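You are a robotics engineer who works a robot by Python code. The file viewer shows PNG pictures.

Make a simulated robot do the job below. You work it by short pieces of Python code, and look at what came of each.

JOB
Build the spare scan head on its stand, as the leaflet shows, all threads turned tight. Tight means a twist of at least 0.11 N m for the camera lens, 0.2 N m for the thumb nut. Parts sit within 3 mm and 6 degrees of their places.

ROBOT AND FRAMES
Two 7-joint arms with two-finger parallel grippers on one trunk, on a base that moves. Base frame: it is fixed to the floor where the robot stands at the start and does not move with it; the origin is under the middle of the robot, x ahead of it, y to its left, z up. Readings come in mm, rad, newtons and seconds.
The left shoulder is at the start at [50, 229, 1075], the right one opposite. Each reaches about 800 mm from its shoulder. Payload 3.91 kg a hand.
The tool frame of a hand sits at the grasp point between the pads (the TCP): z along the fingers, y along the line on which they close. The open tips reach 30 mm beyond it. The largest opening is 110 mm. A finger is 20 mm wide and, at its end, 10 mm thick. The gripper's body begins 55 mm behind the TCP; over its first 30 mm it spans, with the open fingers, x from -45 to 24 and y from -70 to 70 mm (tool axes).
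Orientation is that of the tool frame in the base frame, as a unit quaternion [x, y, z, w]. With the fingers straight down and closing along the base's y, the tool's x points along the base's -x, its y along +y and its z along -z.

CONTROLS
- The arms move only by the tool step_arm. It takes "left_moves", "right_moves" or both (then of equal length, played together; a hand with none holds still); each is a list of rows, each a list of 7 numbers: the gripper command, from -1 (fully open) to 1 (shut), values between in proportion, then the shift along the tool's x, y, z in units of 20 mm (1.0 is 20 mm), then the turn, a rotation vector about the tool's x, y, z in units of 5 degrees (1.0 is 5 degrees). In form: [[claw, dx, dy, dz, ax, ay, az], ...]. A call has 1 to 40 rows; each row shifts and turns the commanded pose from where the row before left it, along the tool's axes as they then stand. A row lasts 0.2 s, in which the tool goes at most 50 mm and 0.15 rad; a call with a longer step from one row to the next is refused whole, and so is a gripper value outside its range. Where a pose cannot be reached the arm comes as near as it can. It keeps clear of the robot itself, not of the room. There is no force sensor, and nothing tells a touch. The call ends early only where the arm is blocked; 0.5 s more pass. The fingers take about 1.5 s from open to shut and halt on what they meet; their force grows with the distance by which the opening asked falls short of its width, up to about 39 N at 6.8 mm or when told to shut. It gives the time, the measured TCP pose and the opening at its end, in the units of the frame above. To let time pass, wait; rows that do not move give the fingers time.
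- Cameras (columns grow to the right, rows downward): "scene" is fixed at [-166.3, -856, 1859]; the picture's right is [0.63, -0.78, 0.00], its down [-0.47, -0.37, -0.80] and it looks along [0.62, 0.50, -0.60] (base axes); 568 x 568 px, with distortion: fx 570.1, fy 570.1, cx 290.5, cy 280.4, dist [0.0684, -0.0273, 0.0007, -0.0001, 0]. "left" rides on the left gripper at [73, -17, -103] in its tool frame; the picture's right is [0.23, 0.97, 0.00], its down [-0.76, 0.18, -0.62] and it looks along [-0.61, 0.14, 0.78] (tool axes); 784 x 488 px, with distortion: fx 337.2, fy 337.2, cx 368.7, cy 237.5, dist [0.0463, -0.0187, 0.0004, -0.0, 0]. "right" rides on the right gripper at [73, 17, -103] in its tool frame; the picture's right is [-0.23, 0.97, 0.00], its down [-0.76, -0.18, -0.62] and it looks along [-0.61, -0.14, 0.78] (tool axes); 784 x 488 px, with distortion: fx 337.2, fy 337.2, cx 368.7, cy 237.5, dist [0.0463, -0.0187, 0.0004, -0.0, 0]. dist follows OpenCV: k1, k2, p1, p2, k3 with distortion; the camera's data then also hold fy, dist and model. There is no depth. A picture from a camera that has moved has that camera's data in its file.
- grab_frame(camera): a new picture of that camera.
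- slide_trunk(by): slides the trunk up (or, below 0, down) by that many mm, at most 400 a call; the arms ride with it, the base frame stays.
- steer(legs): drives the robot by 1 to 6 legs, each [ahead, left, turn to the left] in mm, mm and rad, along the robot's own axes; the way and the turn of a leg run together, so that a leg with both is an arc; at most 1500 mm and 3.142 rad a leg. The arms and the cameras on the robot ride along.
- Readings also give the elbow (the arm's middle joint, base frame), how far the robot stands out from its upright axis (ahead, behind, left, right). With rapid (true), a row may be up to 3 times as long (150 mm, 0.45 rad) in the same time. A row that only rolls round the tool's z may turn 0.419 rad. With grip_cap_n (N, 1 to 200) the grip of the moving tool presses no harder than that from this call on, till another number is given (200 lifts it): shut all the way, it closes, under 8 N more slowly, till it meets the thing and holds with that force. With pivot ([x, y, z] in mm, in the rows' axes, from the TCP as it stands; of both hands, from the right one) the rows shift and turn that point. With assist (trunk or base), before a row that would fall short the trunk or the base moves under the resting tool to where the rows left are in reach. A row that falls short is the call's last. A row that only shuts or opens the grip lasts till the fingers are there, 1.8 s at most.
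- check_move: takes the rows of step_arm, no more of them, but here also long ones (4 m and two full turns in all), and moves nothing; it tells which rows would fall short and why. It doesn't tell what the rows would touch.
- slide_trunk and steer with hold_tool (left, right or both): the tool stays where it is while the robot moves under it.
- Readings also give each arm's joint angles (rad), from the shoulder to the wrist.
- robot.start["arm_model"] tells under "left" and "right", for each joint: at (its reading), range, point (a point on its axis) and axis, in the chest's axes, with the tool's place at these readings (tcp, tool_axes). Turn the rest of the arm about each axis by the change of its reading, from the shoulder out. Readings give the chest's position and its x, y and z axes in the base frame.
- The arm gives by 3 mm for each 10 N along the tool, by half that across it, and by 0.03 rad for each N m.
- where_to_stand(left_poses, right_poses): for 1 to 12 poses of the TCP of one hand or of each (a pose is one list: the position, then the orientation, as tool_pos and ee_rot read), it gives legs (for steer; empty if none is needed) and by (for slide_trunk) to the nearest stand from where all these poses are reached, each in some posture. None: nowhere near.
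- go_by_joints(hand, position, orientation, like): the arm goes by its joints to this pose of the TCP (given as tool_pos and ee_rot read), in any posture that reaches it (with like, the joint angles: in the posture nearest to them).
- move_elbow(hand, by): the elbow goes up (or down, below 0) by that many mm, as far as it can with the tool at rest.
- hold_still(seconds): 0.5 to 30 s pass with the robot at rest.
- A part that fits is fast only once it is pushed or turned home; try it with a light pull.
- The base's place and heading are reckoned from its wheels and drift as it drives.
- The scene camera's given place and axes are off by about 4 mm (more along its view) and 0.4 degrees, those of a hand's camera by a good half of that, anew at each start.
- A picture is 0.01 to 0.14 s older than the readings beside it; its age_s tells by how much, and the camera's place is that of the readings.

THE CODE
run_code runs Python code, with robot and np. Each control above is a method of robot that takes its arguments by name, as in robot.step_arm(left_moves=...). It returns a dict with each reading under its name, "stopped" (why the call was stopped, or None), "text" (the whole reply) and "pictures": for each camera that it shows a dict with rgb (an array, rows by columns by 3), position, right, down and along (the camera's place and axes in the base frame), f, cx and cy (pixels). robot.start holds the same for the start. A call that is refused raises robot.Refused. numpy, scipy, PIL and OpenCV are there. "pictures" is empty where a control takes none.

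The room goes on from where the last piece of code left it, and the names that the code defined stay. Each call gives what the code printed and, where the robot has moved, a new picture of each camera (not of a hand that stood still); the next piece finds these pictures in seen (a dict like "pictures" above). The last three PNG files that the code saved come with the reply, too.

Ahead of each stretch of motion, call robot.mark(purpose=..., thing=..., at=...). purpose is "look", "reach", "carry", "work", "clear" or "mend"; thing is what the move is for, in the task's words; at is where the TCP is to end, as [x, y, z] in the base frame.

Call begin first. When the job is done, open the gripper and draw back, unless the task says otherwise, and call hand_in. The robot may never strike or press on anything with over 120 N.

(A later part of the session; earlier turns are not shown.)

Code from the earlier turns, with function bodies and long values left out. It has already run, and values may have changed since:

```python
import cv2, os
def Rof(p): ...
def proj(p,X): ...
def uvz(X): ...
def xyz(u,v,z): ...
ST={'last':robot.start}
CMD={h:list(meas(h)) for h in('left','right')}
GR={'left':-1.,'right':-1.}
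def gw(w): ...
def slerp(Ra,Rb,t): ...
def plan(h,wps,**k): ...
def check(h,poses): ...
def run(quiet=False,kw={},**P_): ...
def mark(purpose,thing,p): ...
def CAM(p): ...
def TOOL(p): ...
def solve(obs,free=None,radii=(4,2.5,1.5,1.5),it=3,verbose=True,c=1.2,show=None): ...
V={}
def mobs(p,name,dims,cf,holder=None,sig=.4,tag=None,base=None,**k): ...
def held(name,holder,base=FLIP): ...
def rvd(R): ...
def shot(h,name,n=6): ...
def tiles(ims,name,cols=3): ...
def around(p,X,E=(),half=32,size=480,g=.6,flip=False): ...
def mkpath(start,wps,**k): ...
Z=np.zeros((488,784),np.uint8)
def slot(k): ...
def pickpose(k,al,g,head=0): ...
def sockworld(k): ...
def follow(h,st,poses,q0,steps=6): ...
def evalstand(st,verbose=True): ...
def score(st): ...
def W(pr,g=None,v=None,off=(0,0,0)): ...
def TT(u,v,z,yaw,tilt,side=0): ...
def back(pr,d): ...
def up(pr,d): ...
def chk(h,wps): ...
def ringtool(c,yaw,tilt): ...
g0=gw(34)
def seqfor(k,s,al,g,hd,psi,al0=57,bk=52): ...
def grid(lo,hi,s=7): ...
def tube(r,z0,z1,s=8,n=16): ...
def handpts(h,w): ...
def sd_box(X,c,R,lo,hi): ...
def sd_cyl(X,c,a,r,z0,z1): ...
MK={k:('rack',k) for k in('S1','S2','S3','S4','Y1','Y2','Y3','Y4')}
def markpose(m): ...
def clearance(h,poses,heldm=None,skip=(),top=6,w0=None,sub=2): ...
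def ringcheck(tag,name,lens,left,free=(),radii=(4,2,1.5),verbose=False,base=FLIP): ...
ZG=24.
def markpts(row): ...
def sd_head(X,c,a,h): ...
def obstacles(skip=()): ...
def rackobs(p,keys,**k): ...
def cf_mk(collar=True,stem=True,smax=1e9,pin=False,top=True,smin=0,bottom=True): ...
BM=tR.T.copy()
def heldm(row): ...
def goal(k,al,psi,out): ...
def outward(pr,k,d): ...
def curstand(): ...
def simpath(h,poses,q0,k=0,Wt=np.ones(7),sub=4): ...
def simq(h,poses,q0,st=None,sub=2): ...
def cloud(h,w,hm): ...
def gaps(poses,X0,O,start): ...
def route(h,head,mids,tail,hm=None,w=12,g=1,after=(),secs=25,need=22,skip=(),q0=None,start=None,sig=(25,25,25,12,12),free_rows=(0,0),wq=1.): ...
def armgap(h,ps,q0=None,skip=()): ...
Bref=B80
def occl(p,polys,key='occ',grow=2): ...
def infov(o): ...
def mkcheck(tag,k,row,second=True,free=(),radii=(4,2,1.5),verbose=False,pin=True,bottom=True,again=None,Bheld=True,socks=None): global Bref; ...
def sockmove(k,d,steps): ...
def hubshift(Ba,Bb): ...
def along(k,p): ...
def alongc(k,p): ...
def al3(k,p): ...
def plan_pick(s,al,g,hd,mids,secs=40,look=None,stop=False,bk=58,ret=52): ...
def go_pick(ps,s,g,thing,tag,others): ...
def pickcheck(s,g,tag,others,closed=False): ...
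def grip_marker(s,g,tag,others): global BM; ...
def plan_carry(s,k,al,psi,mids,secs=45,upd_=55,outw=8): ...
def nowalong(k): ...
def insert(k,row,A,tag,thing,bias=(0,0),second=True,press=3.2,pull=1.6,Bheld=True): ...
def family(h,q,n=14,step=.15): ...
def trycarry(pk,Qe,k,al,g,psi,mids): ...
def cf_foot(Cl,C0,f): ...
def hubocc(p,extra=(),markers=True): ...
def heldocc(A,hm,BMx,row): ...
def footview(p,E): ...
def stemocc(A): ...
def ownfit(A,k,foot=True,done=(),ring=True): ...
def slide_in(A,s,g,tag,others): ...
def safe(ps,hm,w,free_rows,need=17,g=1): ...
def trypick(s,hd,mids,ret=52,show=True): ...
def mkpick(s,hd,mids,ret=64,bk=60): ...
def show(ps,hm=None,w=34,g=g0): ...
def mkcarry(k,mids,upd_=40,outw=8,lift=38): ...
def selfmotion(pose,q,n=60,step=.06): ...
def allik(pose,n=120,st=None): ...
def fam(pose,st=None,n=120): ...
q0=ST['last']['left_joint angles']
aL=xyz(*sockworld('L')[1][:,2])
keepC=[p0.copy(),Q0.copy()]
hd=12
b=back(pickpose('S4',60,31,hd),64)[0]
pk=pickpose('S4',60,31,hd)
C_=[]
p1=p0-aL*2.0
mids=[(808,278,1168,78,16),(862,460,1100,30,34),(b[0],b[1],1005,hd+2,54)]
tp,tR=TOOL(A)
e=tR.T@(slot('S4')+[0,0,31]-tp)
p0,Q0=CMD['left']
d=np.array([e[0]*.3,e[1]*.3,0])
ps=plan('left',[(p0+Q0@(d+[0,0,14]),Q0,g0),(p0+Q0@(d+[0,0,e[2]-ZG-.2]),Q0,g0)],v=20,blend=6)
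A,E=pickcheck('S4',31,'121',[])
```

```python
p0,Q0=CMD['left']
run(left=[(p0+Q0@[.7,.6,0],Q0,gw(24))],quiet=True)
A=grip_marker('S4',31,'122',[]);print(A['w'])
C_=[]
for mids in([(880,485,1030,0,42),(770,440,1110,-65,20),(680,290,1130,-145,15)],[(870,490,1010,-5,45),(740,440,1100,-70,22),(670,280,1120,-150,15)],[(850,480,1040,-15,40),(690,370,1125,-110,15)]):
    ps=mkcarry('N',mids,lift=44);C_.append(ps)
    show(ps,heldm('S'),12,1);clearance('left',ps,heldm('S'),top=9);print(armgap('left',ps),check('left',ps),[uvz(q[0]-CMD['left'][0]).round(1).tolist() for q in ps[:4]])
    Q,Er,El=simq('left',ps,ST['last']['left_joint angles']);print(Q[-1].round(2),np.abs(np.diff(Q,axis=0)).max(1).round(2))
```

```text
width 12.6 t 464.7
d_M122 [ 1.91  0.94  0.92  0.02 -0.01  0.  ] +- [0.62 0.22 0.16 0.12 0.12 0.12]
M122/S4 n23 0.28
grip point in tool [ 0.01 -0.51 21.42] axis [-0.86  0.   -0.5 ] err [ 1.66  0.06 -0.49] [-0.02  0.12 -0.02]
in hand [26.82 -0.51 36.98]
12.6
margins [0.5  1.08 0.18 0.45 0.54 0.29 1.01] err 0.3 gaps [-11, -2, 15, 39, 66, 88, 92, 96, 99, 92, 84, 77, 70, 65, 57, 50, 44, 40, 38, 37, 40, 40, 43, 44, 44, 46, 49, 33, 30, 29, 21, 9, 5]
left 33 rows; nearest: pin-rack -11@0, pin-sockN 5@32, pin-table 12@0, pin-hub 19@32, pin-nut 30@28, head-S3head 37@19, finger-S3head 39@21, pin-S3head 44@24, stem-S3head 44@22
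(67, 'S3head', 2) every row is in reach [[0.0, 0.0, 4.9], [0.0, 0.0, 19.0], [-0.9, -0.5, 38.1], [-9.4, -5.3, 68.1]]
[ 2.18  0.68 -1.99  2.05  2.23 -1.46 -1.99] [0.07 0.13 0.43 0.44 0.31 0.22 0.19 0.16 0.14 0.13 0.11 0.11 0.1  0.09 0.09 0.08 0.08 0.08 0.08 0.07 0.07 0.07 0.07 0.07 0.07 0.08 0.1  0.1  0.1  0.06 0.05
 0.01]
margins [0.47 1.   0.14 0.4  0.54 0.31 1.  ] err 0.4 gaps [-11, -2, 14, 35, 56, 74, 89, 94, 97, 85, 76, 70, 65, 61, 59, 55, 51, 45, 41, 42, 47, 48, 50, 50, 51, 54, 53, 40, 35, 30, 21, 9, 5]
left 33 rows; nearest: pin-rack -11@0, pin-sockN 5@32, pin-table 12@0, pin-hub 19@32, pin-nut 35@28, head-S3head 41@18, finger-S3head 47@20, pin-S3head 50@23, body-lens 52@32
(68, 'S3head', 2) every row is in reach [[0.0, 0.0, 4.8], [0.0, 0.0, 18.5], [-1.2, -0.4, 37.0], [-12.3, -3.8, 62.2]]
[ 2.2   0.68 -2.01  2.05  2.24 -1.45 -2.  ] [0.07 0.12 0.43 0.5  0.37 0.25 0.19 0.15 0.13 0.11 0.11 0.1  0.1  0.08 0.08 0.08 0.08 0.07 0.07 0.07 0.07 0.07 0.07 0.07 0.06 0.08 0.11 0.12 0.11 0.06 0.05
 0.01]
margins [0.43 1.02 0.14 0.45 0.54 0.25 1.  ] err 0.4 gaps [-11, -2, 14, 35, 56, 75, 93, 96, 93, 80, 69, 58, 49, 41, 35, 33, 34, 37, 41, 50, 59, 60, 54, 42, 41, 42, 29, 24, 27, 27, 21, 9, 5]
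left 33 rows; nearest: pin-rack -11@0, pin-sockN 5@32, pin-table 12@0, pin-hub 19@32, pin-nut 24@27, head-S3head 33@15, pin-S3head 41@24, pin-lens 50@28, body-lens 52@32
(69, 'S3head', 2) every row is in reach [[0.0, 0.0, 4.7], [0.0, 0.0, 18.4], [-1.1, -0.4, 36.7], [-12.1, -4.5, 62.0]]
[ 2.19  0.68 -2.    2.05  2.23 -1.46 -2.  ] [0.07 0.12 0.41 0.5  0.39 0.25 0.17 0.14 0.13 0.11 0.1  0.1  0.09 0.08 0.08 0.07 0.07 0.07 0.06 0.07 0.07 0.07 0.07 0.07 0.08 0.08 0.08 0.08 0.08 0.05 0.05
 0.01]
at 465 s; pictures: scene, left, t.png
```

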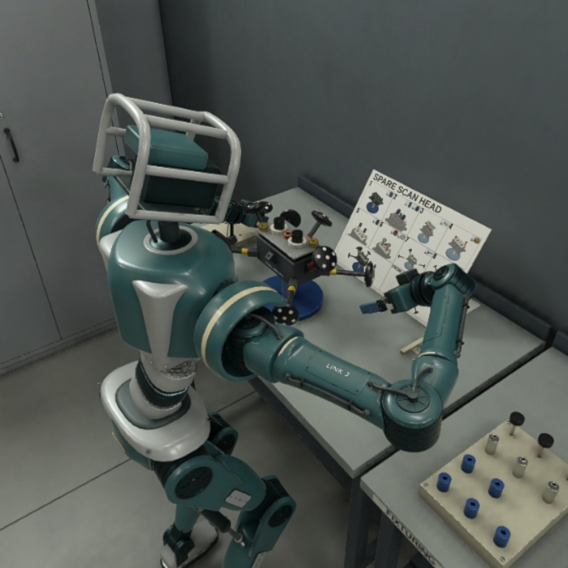

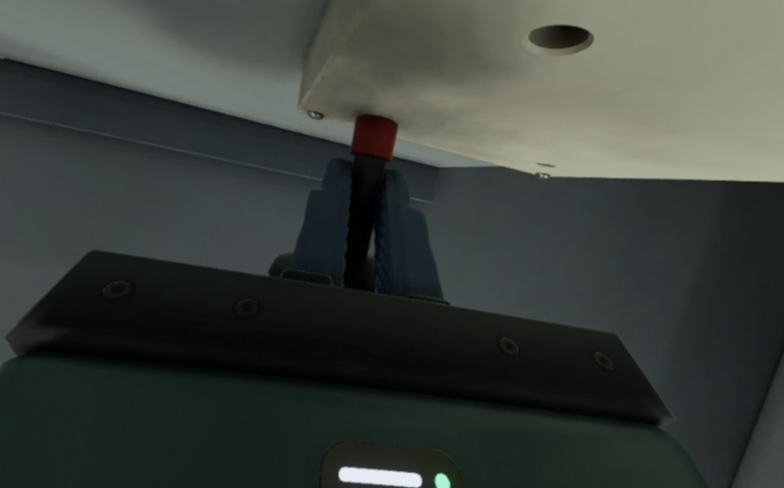

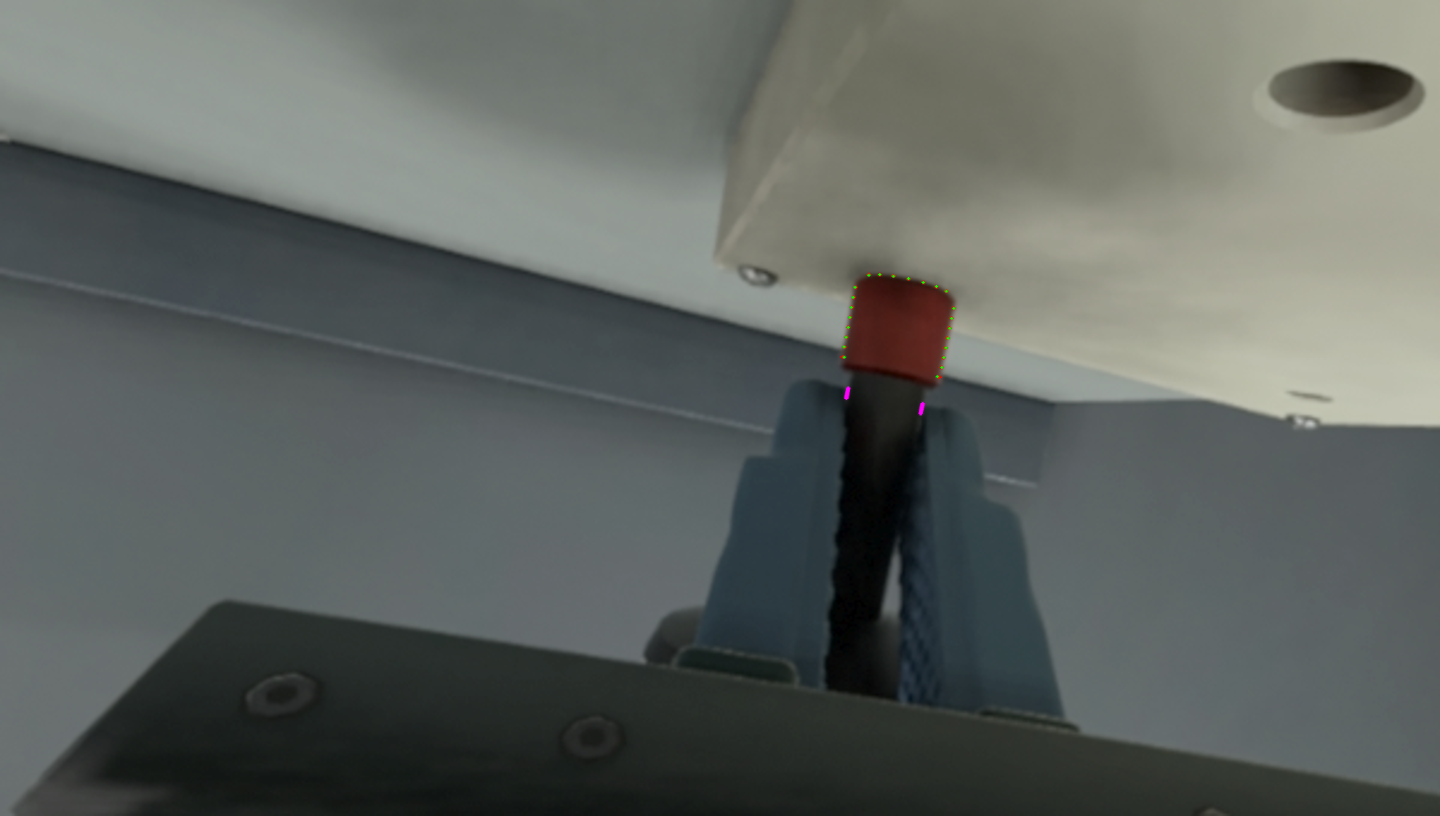

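```python
ps=mkcarry('N',[(880,490,1020,4,43),(745,440,1102,-68,21),(670,280,1122,-150,15)],lift=44)
def split(ps,lim=.26):
    Q=np.vstack([ST['last']['left_joint angles'],simq('left',ps,ST['last']['left_joint angles'])[0]]);s=np.abs(np.diff(Q,axis=0)).max(1)
    out=[];prev=(CMD['left'][0],CMD['left'][1],GR['left'])
    for p,x in zip(ps,s):
        if x>lim: out.append(((prev[0]+p[0])/2,slerp(prev[1],p[1],.5),p[2]))
        out.append(p);prev=p
    return out
ps=split(ps)
show(ps,heldm('S'),12,1);clearance('left',ps,heldm('S'),top=9);print(len(ps),[uvz(q[0]-CMD['left'][0]).round(1).tolist() for q in ps[:5]])
if safe(ps,heldm('S'),12,(3,3)):
    mark('carry','short marker arm',W(goal('N',60,0,0))[0])
    r=run(left=ps+[ps[-1]]*3)
    A,B,E=mkcheck('123','N','S',verbose=True,radii=(6,4,2,1.5),free=['hm'],Bheld=False)
```

```text
margins [0.53 1.03 0.22 0.41 0.56 0.29 1.02] err 0.4 gaps [-11, -1, 15, 32, 46, 59, 72, 84, 88, 91, 94, 97, 87, 80, 72, 67, 63, 59, 55, 50, 44, 40, 39, 45, 47, 49, 50, 49, 53, 55, 41, 35, 30, 21, 9, 5]
left 36 rows; nearest: pin-rack -11@0, pin-sockN 5@35, pin-table 12@0, pin-hub 19@35, pin-nut 35@31, head-S3head 39@22, finger-S3head 44@23, pin-S3head 49@27, stem-S3head 51@26
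36 [[0.0, 0.0, 5.0], [0.0, 0.0, 19.1], [-1.1, -0.4, 38.3], [-6.0, -2.4, 53.4], [-10.9, -4.4, 68.4]]
safe True
left t 472.6 uvz [ 698.47  160.13 1068.7 ] err [ 0.18 -1.59 -1.87] rot err deg [ 0.12 -0.06  0.06] w 12.6 q [1.995, 0.723, -1.77, 2.053, 2.138, -1.592, -1.897] elbow [ 632.72  439.13 1267.1 ] chest z 1168.1
d_B123 [ 0.67 -2.25 -3.81  0.69  0.15  0.04] +- [0.62 0.83 0.64 0.1  0.09 0.09]
d_M123 [ 1.29  0.06 -0.01  0.    0.13 -0.  ] +- [0.1  0.13 0.18 0.14 0.09 0.08]
hm [26.81 -0.34 37.18  0.07 -0.08  0.  ] +- [0.14 0.05 0.39 0.25 0.3  0.  ]
M123/plate n19 0.30; M123/sock n0 0.00; M123/sock n7 0.49; M123/sring n11 0.59; M123/held n39 0.36; B123/plate n14 0.22; B123/sock n34 0.44; B123/sring n0 0.00
123 N tip in socket [ 1.37 -0.9   2.6 ] collar [ 1.39 -0.83 16.58] tilt [0.1  0.28] hm [26.81 -0.34 37.18  0.07 -0.08  0.  ] err in socket axes [ 1.3  -0.5  -2.39] [ 0.13  0.21 -0.04] w 12.6
at 473 s; pictures: scene, left, t.png
```

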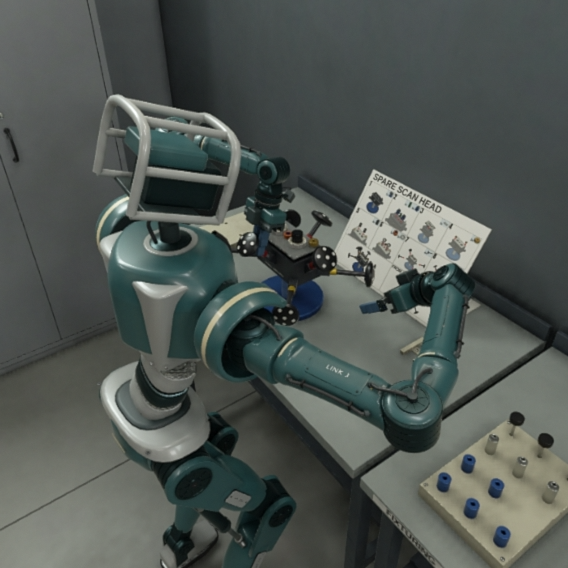

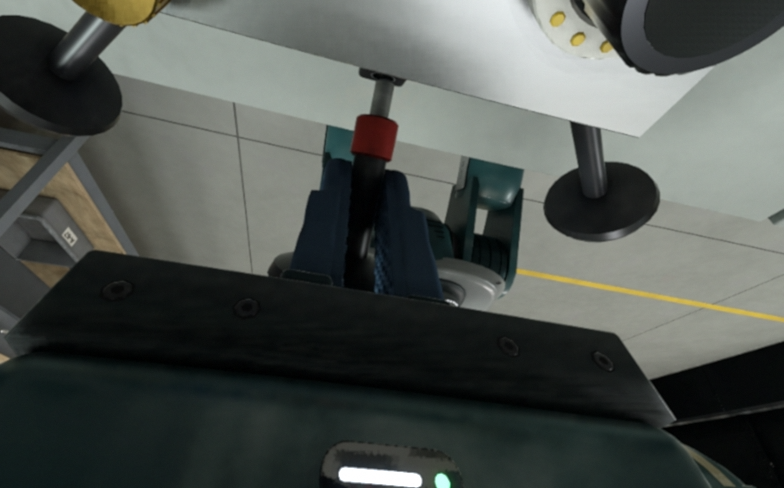

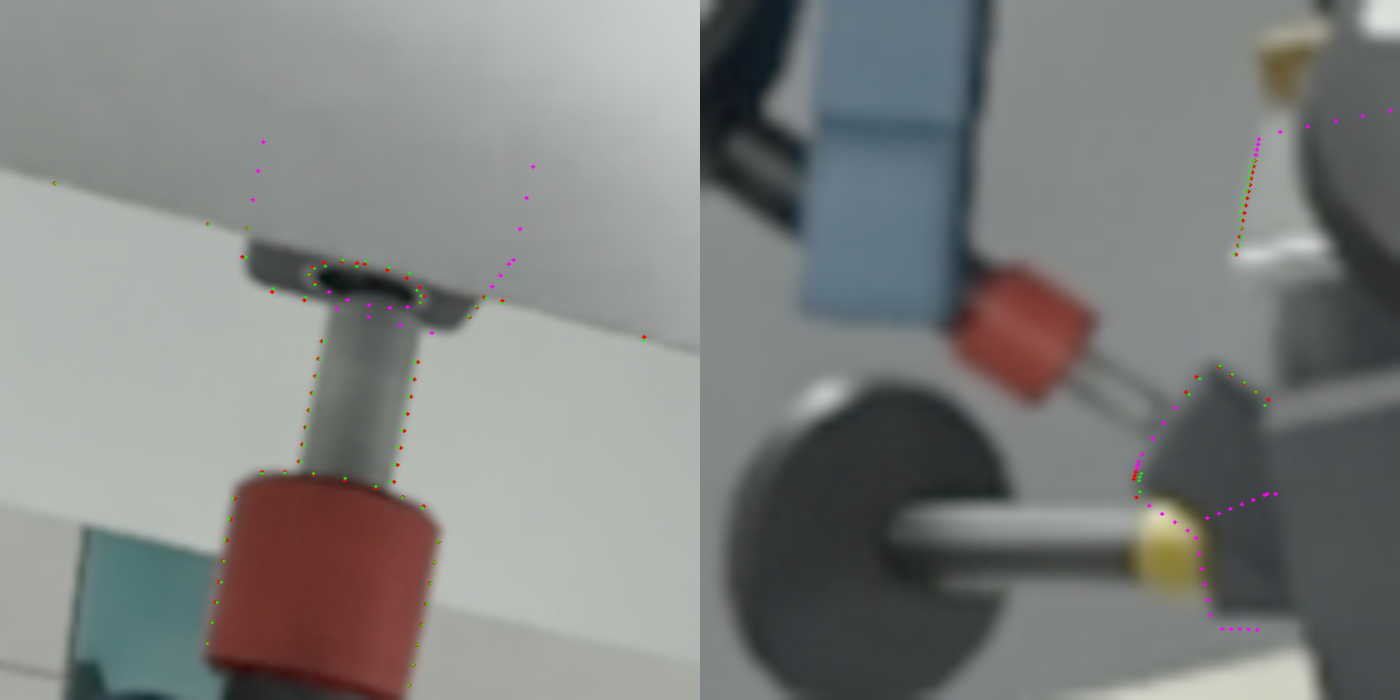

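```python
sockmove('N',(-1.0,.6),[0,0,0])
A,B,E=mkcheck('124','N','S',radii=(4,2,1.5),Bheld=False)
keep={k:V[k].copy() for k in('d_M124','d_B124','hm')}
Eb=mobs(B,'hm',['md','LS'],cf_mk(pin=False,smax=15.5,top=False,bottom=False),A,base=BM,tag='heldB',occ=Z)
sc,S=sockworld('N')
solve(E+[Eb],free=['d_M124','d_B124'],radii=(2,1.5,1.2))
c,R=held('hm',A,BM);print('tip with side view',S.T@(c-R[:,2]*V['md'][7]-sc))
tiles([around(A,sc+S[:,2]*5,E,half=70,size=700,g=.55),around(B,sc+S[:,2]*14,E+[Eb],half=30,size=700,g=.55,flip=True)],'t.png',2)
```

```text
124 N tip in socket [0.38 0.18 2.94] collar [ 0.42  0.25 16.92] tilt [0.14 0.3 ] hm [26.81 -0.34 37.18  0.07 -0.08  0.  ] err in socket axes [ 1.37 -0.01 -2.06] [ 0.17  0.22 -0.02] w 12.6
d_B124 [ 0.31 -2.06 -3.81  0.68  0.09  0.06] +- [0.59 0.79 0.63 0.1  0.09 0.09]
d_M124 [ 1.37  0.13 -0.5   0.04  0.15 -0.  ] +- [0.09 0.13 0.15 0.13 0.09 0.08]
M124/plate n19 0.33; M124/sock n0 0.00; M124/sock n7 0.48; M124/sring n11 0.55; M124/held n39 0.36; B124/plate n12 0.45; B124/sock n41 0.33; B124/sring n0 0.00; B124/heldB n36 0.25
tip with side view [0.33 0.31 2.94]
at 473 s; pictures: scene, t.png
```

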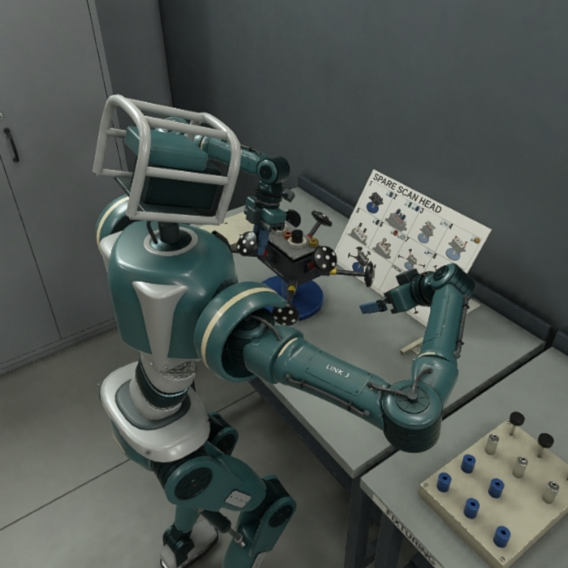

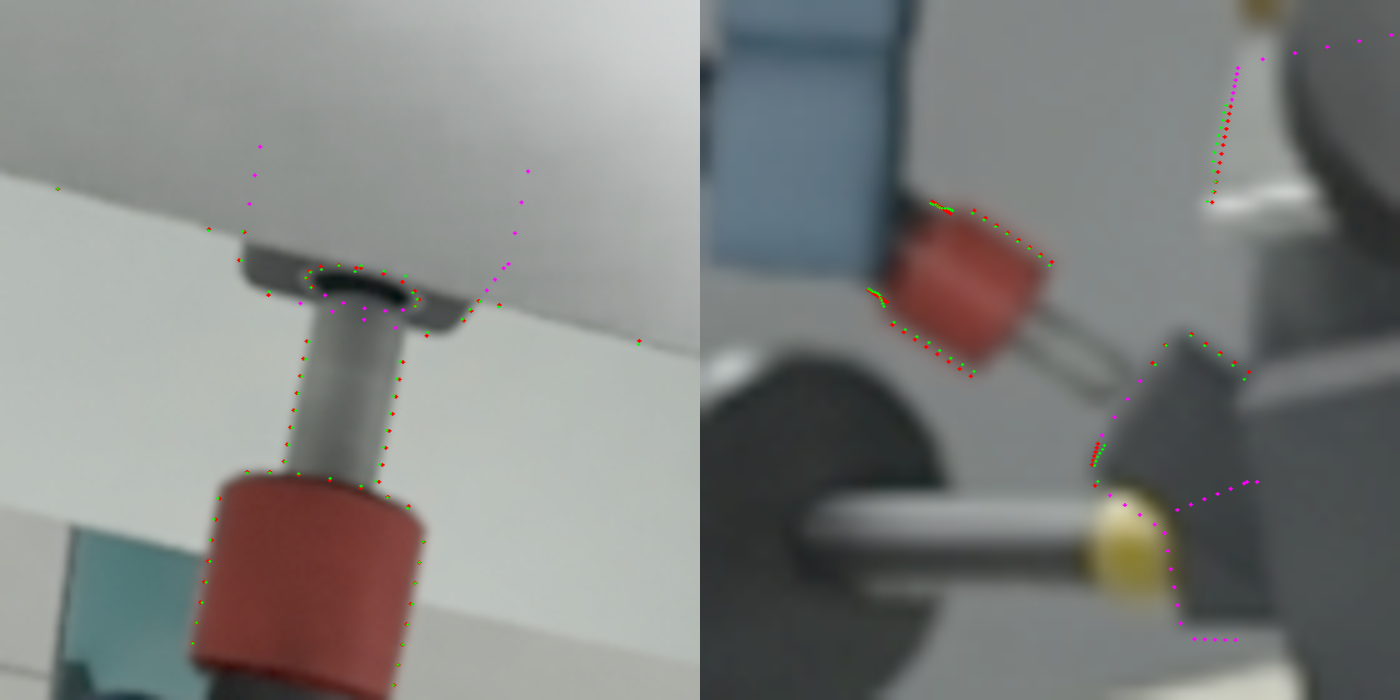

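```python
A,B,E=insert('N','S',A,'125','short marker arm',bias=(0,.1),Bheld=False)
```

```text
entry: travel 8.24, short by -1.89
home: travel 16.39 (expected 16.25), pressing by 3.06
pull: came out -0.07, pulling by 1.67
125q N tip in socket [  0.1   -0.38 -13.59] collar [ 0.11 -0.31  0.39] tilt [0.08 0.26] hm [26.81 -0.34 37.18  0.07 -0.08  0.  ] err in socket axes [ 1.33 -0.38 -3.79] [ 0.09  0.19 -0.04] w 12.6
at 477 s; pictures: scene, left, t.png, t2.png
```

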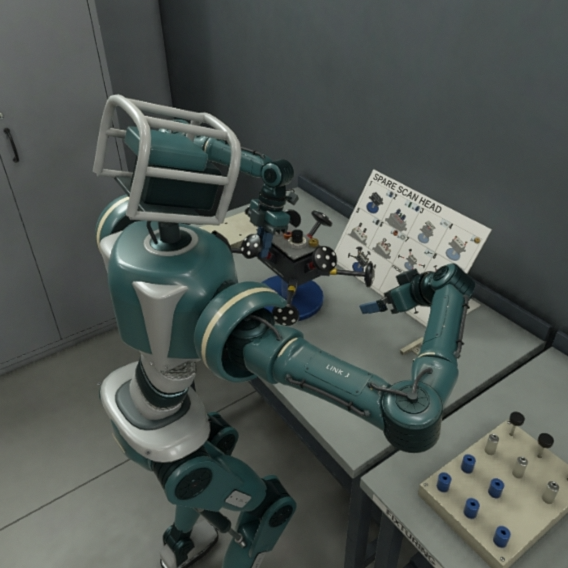

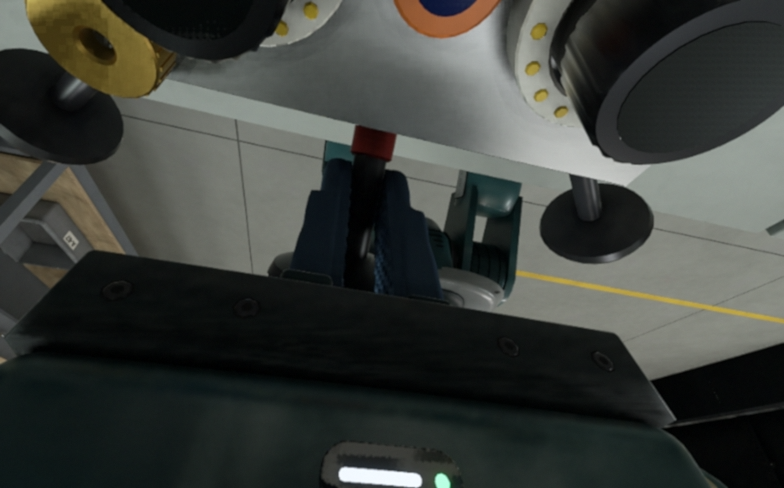

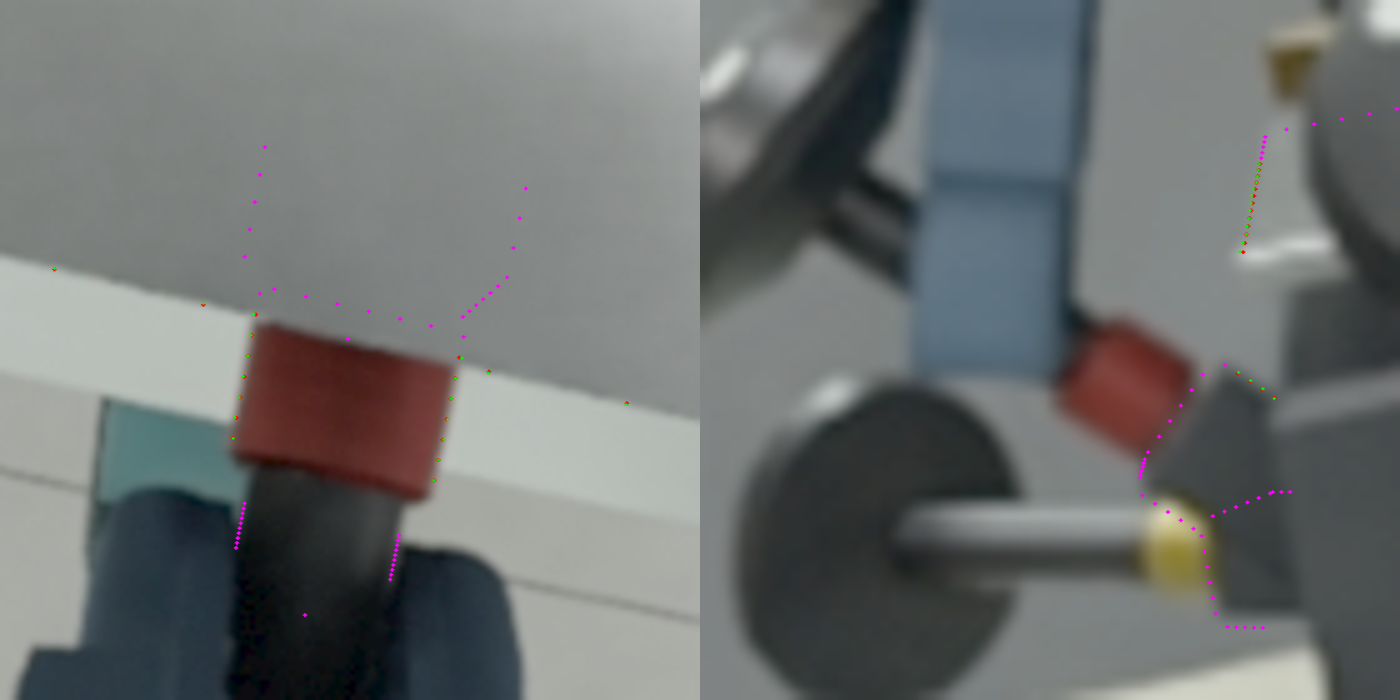

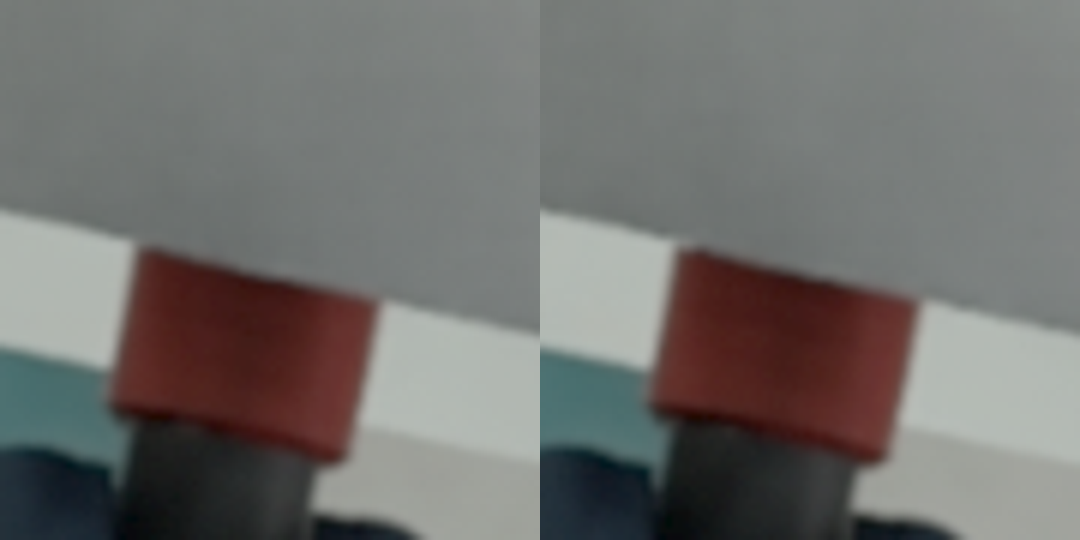

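```python
MK['S4']=('hub','N')
p0,Q0=CMD['left'];aN=xyz(*sockworld('N')[1][:,2]);p1=p0-aN*2.0
C_=[]
for end in((775,270,1225,-125,22),(770,290,1215,-120,28),(760,250,1215,-140,20)):
    ps=mkpath((p1,Q0,g0),[(p1-Q0[:,2]*72+Q0[:,0]*5,Q0,g0,26),W(TT(*end),-1)],blend=30);C_.append(ps)
    show(ps,w=60);GRo=GR['left'];GR['left']=g0;clearance('left',ps,top=6);GR['left']=GRo;print(armgap('left',ps),check('left',ps),[round(p[2],2) for p in ps])
print(GR,uvz(CMD['right'][0]))
```

```text
margins [0.73 1.09 0.78 0.5  0.48 0.13 1.04] err 0.3 gaps [9, 11, 12, 24, 41, 52, 57, 65, 77, 89, 99, 99]
left 12 rows; nearest: finger-S4head 2@0, finger-S4stem 10@0, finger-sockN 24@0, finger-hub 25@1, finger-nut 35@1, finger-lens 36@4
(108, 'lens', 0) every row is in reach [0.38, 0.38, 0.38, 0.38, -1, -1, -1, -1, -1, -1, -1, -1]
margins [0.75 1.09 0.77 0.5  0.43 0.14 1.04] err 0.4 gaps [9, 11, 13, 26, 42, 52, 53, 61, 71, 83, 96, 99]
left 12 rows; nearest: finger-S4head 3@0, finger-S4stem 10@0, finger-sockN 24@0, finger-hub 25@1, finger-nut 34@3, finger-lens 36@4
(109, 'lens', 0) every row is in reach [0.38, 0.38, 0.38, -1, -1, -1, -1, -1, -1, -1, -1, -1]
margins [0.75 1.09 0.8  0.5  0.49 0.11 1.04] err 0.3 gaps [9, 10, 12, 23, 41, 57, 64, 75, 88, 97]
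left 10 rows; nearest: finger-S4head 2@0, finger-S4stem 10@0, finger-sockN 24@0, finger-hub 26@1, finger-nut 35@1, body-lens 38@0
(108, 'lens', 0) every row is in reach [0.38, 0.38, 0.38, 0.38, -1, -1, -1, -1, -1, -1]
{'left': 1, 'right': -1} [ 790.8  -215.75 1095.  ]
at 477 s; pictures: scene
```

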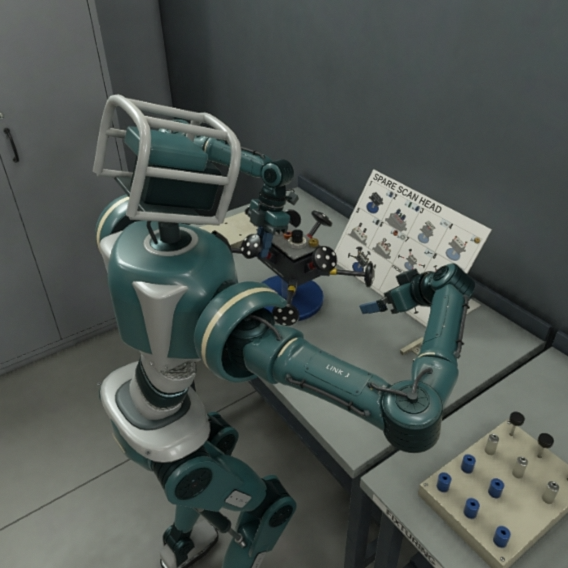

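```python
ps=C_[0]
mark('clear','short marker arm',ps[-1][0])
run(left=[(p1,Q0,1),(p1,Q0,g0)],quiet=True)
r=run(left=ps+[ps[-1]]*2)
FL_=shot('left','Fin_l');FR_=shot('right','Fin_r')
from PIL import Image
def save(P,name,rot=0,k=2):
    im=np.asarray(P['rgb']).astype(np.float32)/255;im=(im**.8*255).astype(np.uint8);im=cv2.resize(im,None,fx=k,fy=k,interpolation=cv2.INTER_CUBIC)
    Image.fromarray(np.rot90(im,rot).copy()).save(name)
save(FL_,'fl.png',2);save(FR_,'fr.png',2)
sc_=robot.grab_frame(camera='scene')['pictures']['scene']['rgb']
Image.fromarray(cv2.resize(np.asarray(sc_)[160:360,200:420],None,fx=5,fy=5,interpolation=cv2.INTER_CUBIC)).save('fs.png')
```

```text
left t 480.1 uvz [ 776.96  268.33 1223.5 ] err [ 0.26 -0.95 -1.5 ] rot err deg [ 0.24 -0.32 -0.06] w 110.1 q [2.234, 0.876, -1.785, 1.503, 2.382, -1.88, -1.454] elbow [ 577.9   469.61 1297.6 ] chest z 1167.6
at 480 s; pictures: scene, left, fl.png, fr.png, fs.png
```

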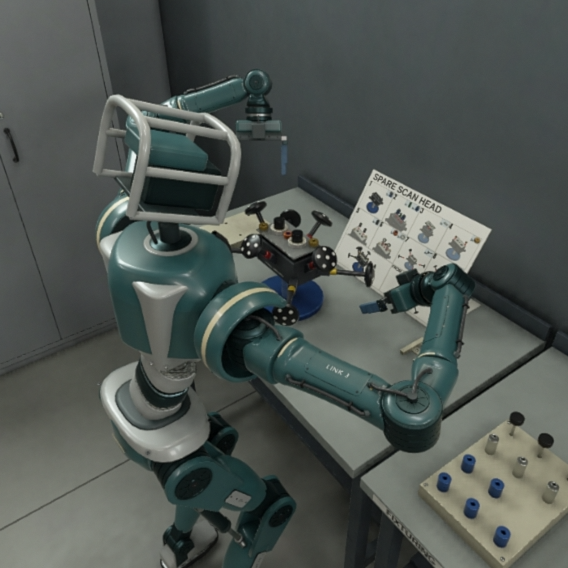

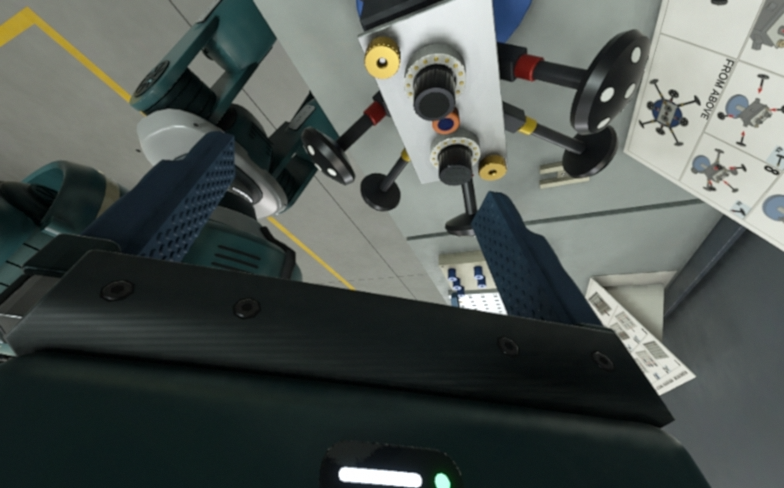

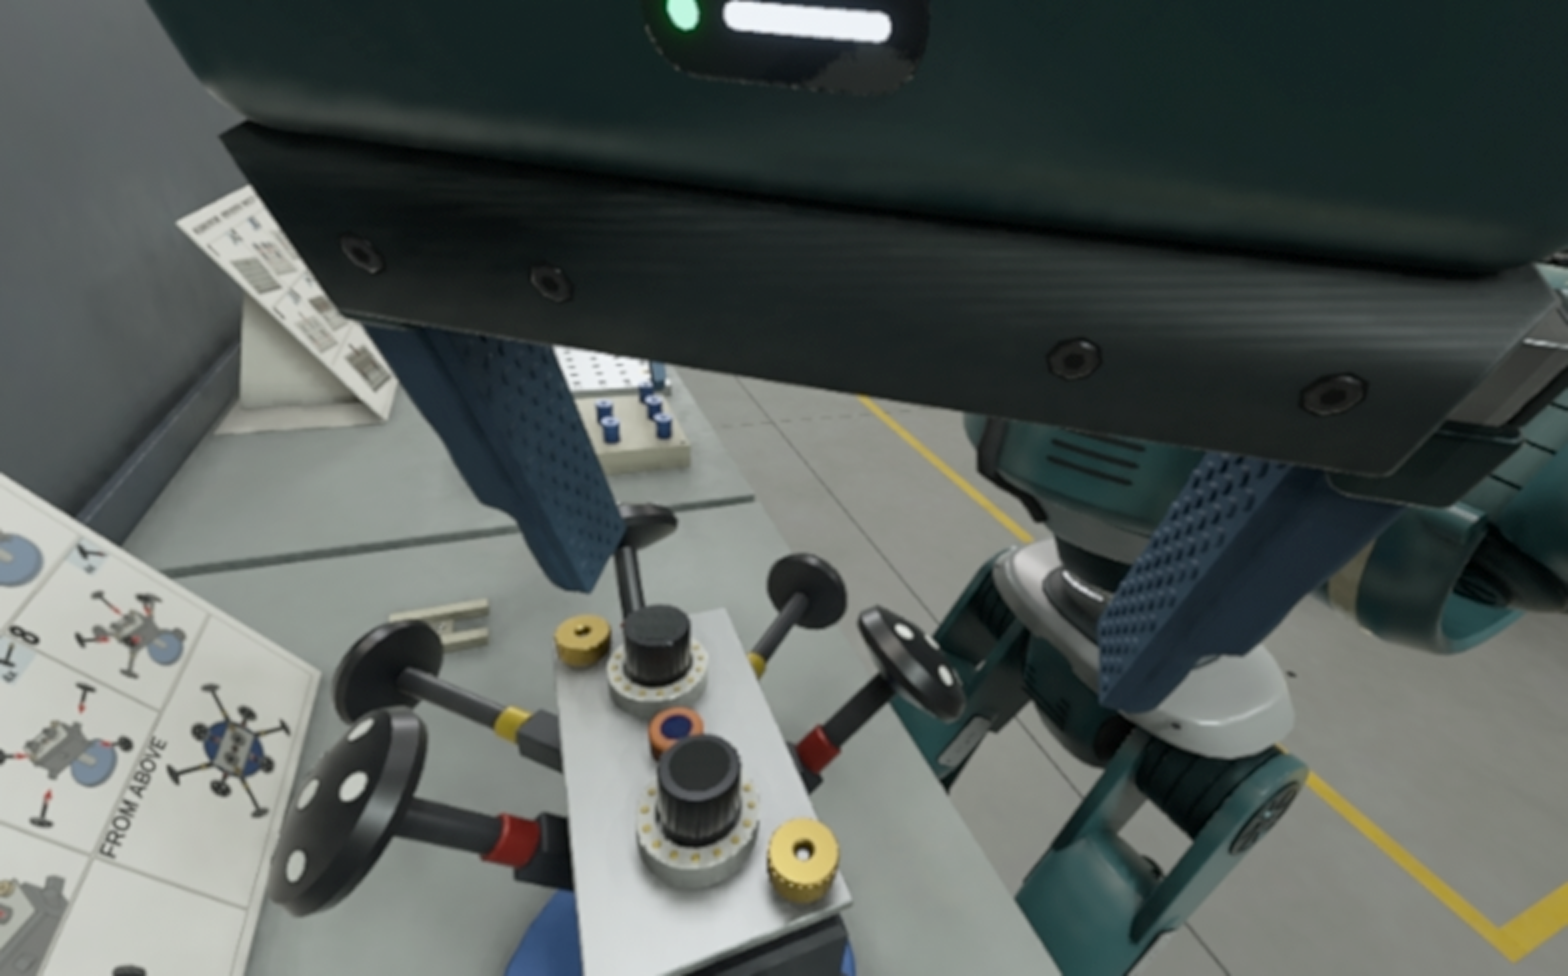

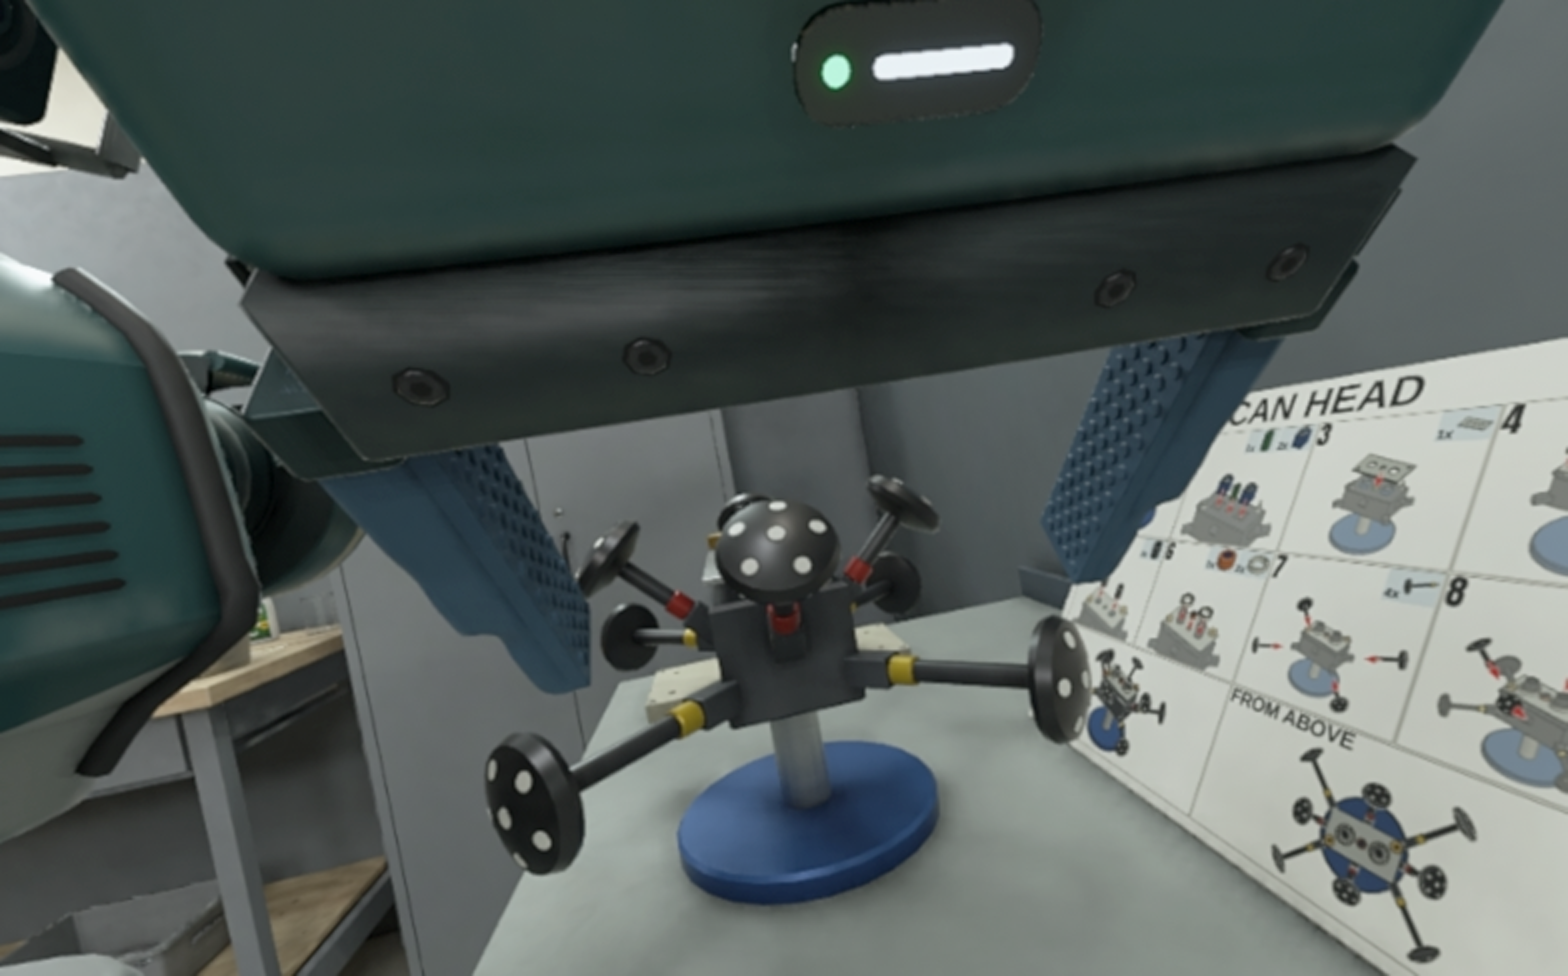

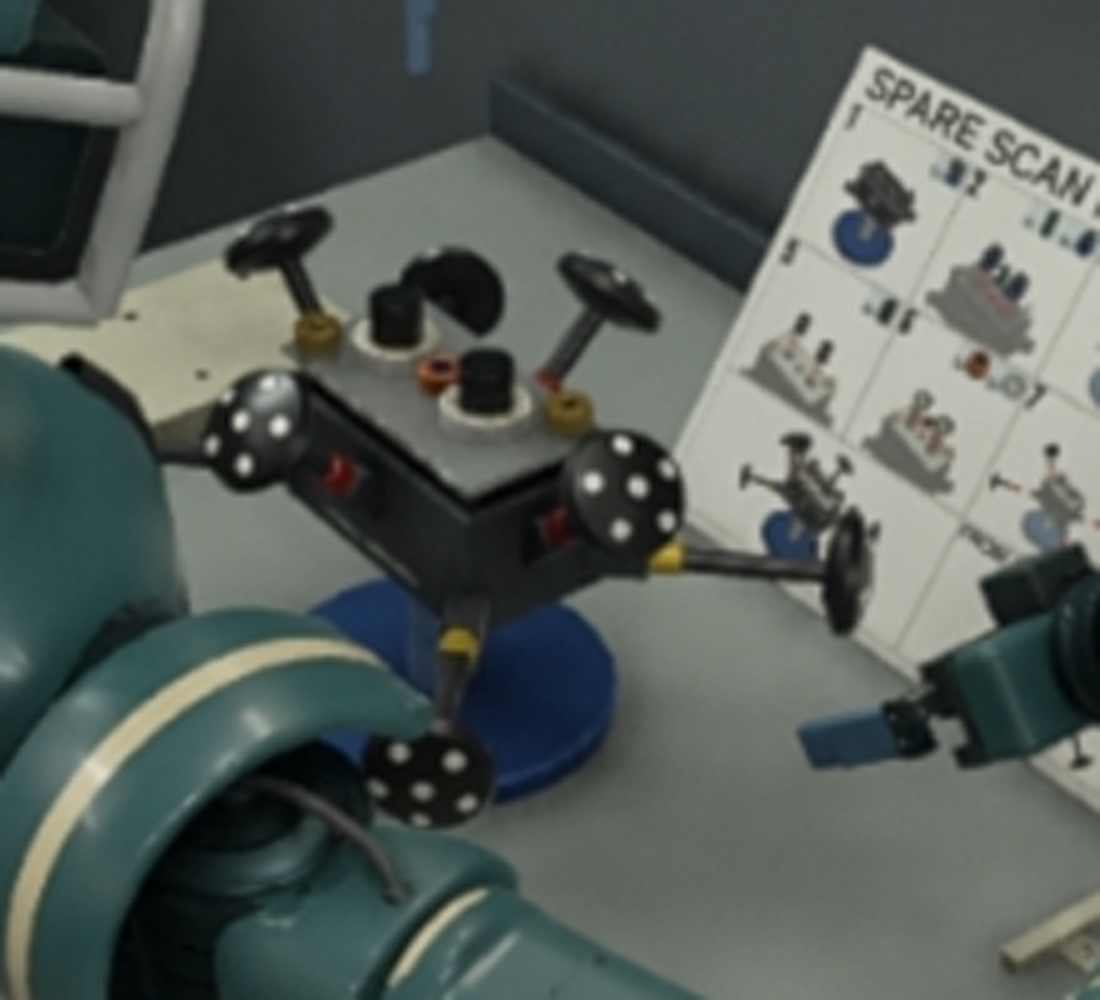

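```python
def overlay(P,name,box,k=4):
    im=(np.asarray(P['rgb']).astype(np.float32)/255)**.7;im=(im*255).astype(np.uint8)[box[1]:box[3],box[0]:box[2]]
    im=cv2.resize(im,None,fx=k,fy=k,interpolation=cv2.INTER_CUBIC).copy();c_=CAM(P);t=np.linspace(0,2*np.pi,28,endpoint=False)
    for m in MK:
        c,S=sockworld(MK[m][1]);h=V['L'+m[0]][0]
        for rad,z in((8.7,0),(8.7,16),(33,h+6)):
            X=c+S[:,2]*z+rad*(np.outer(np.cos(t),S[:,0])+np.outer(np.sin(t),S[:,1]))
            if ((X-c_['position'])@Rof(c_))[:,2].min()<30: continue
            for u in proj(c_,X): cv2.circle(im,(int((u[0]+.5-box[0])*k),int((u[1]+.5-box[1])*k)),2,(0,255,0),-1)
    Image.fromarray(np.rot90(im,2).copy()).save(name)
V['d_Fin_r']=V['d_'+Bref['name']]+np.r_[Bref['tp']-FR_['tp'],rvd(Bref['tR']@FR_['tR'].T)]
V['d_Fin_l']=np.zeros(6)
overlay(FL_,'fl.png',(290,0,660,250));overlay(FR_,'fr.png',(225,40,555,265))
print({m:V['L'+m[0]] for m in('S1','Y1')})
```

```text
{'S1': array([64.]), 'Y1': array([96.3])}
at 480 s; pictures: fl.png, fr.png
```

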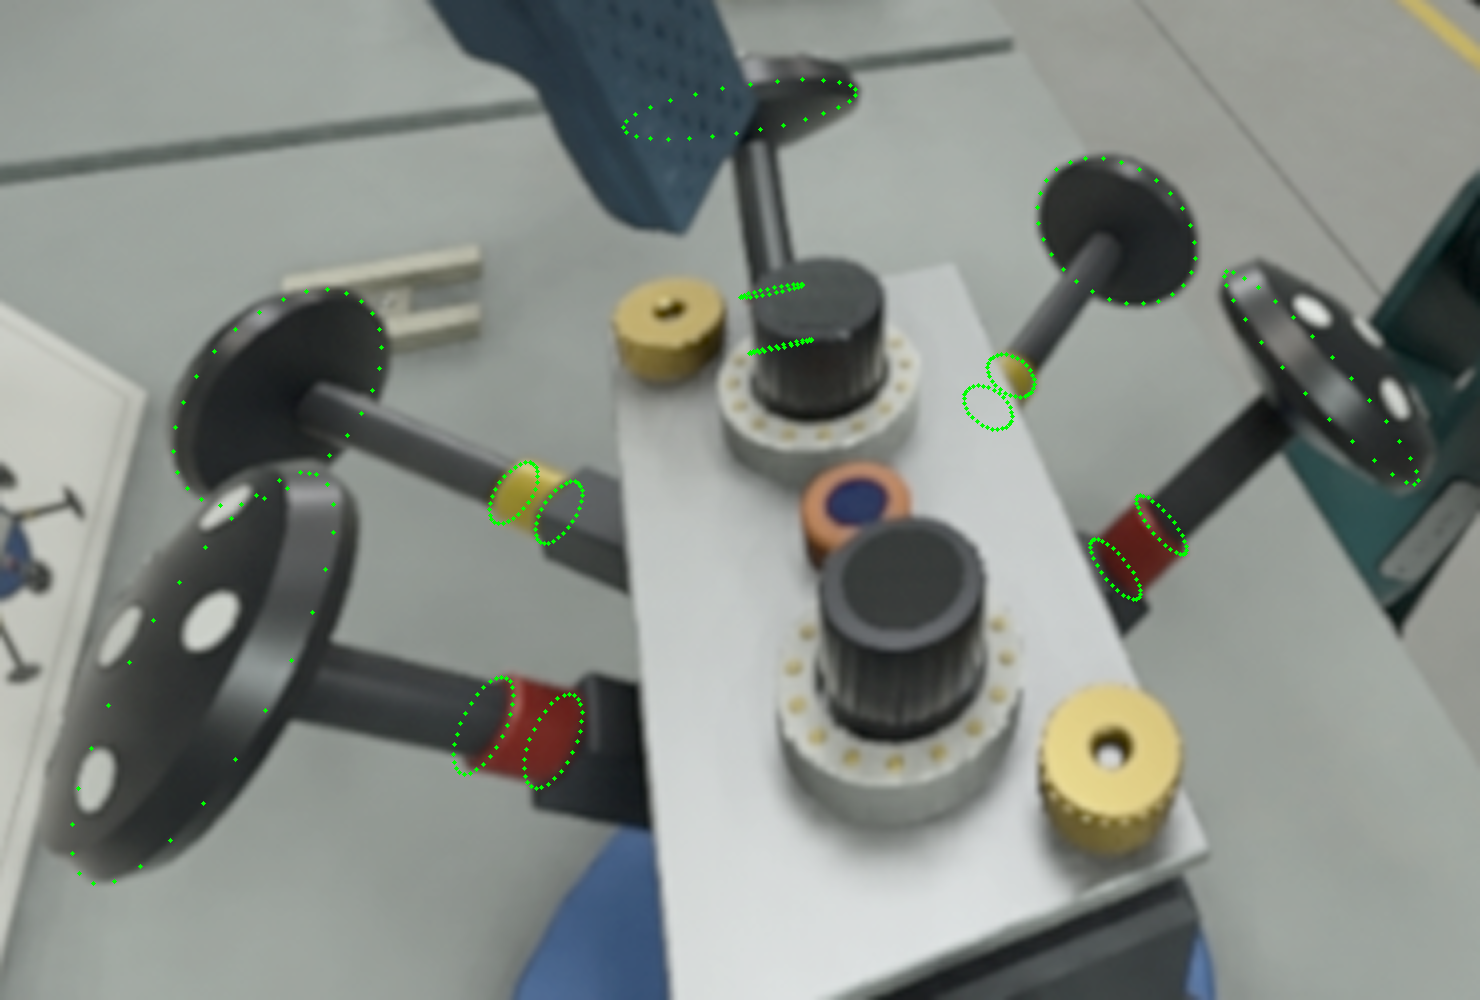

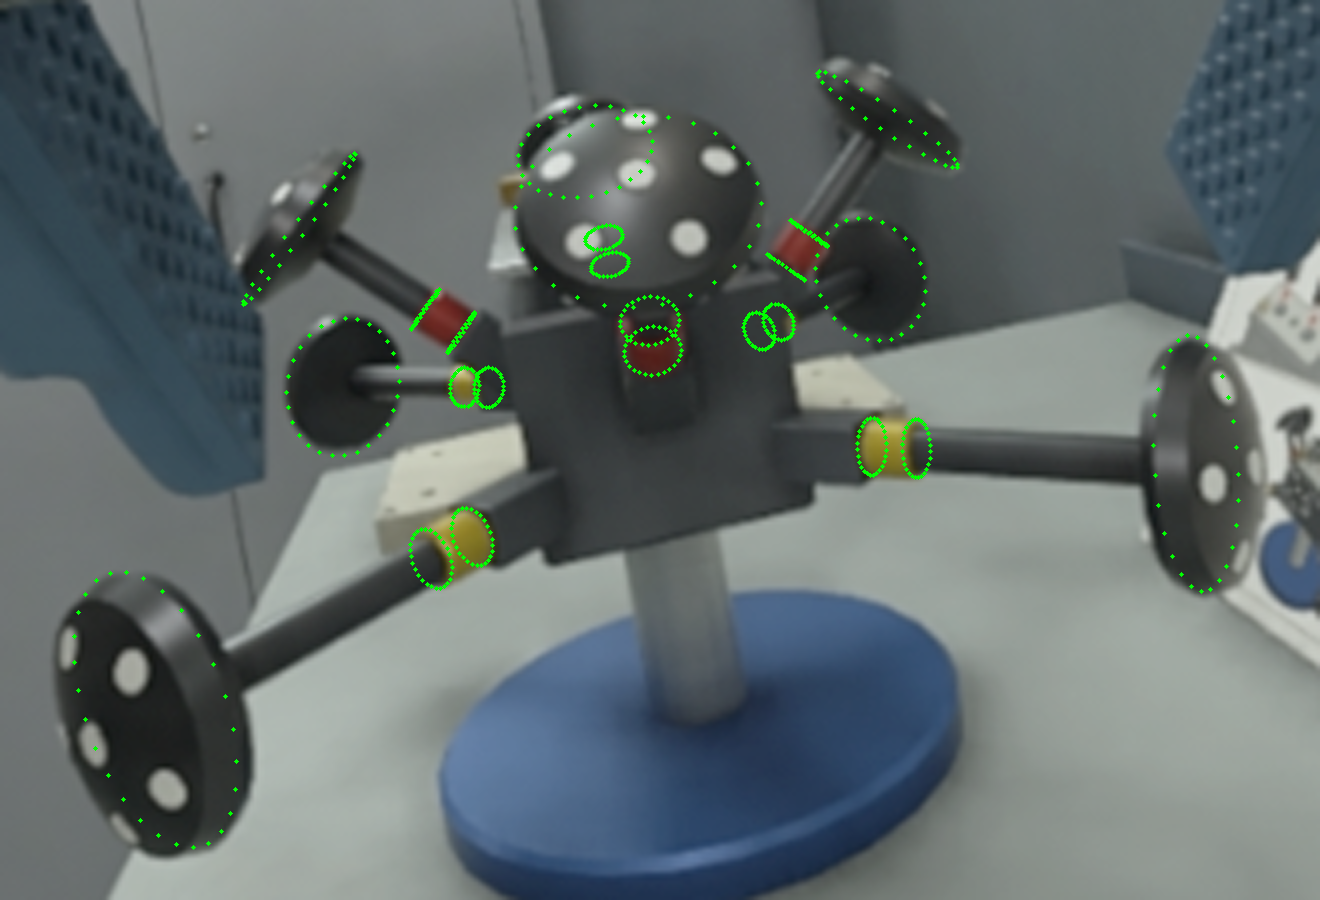

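Request:
hand_in()

```text
Handed in.
```

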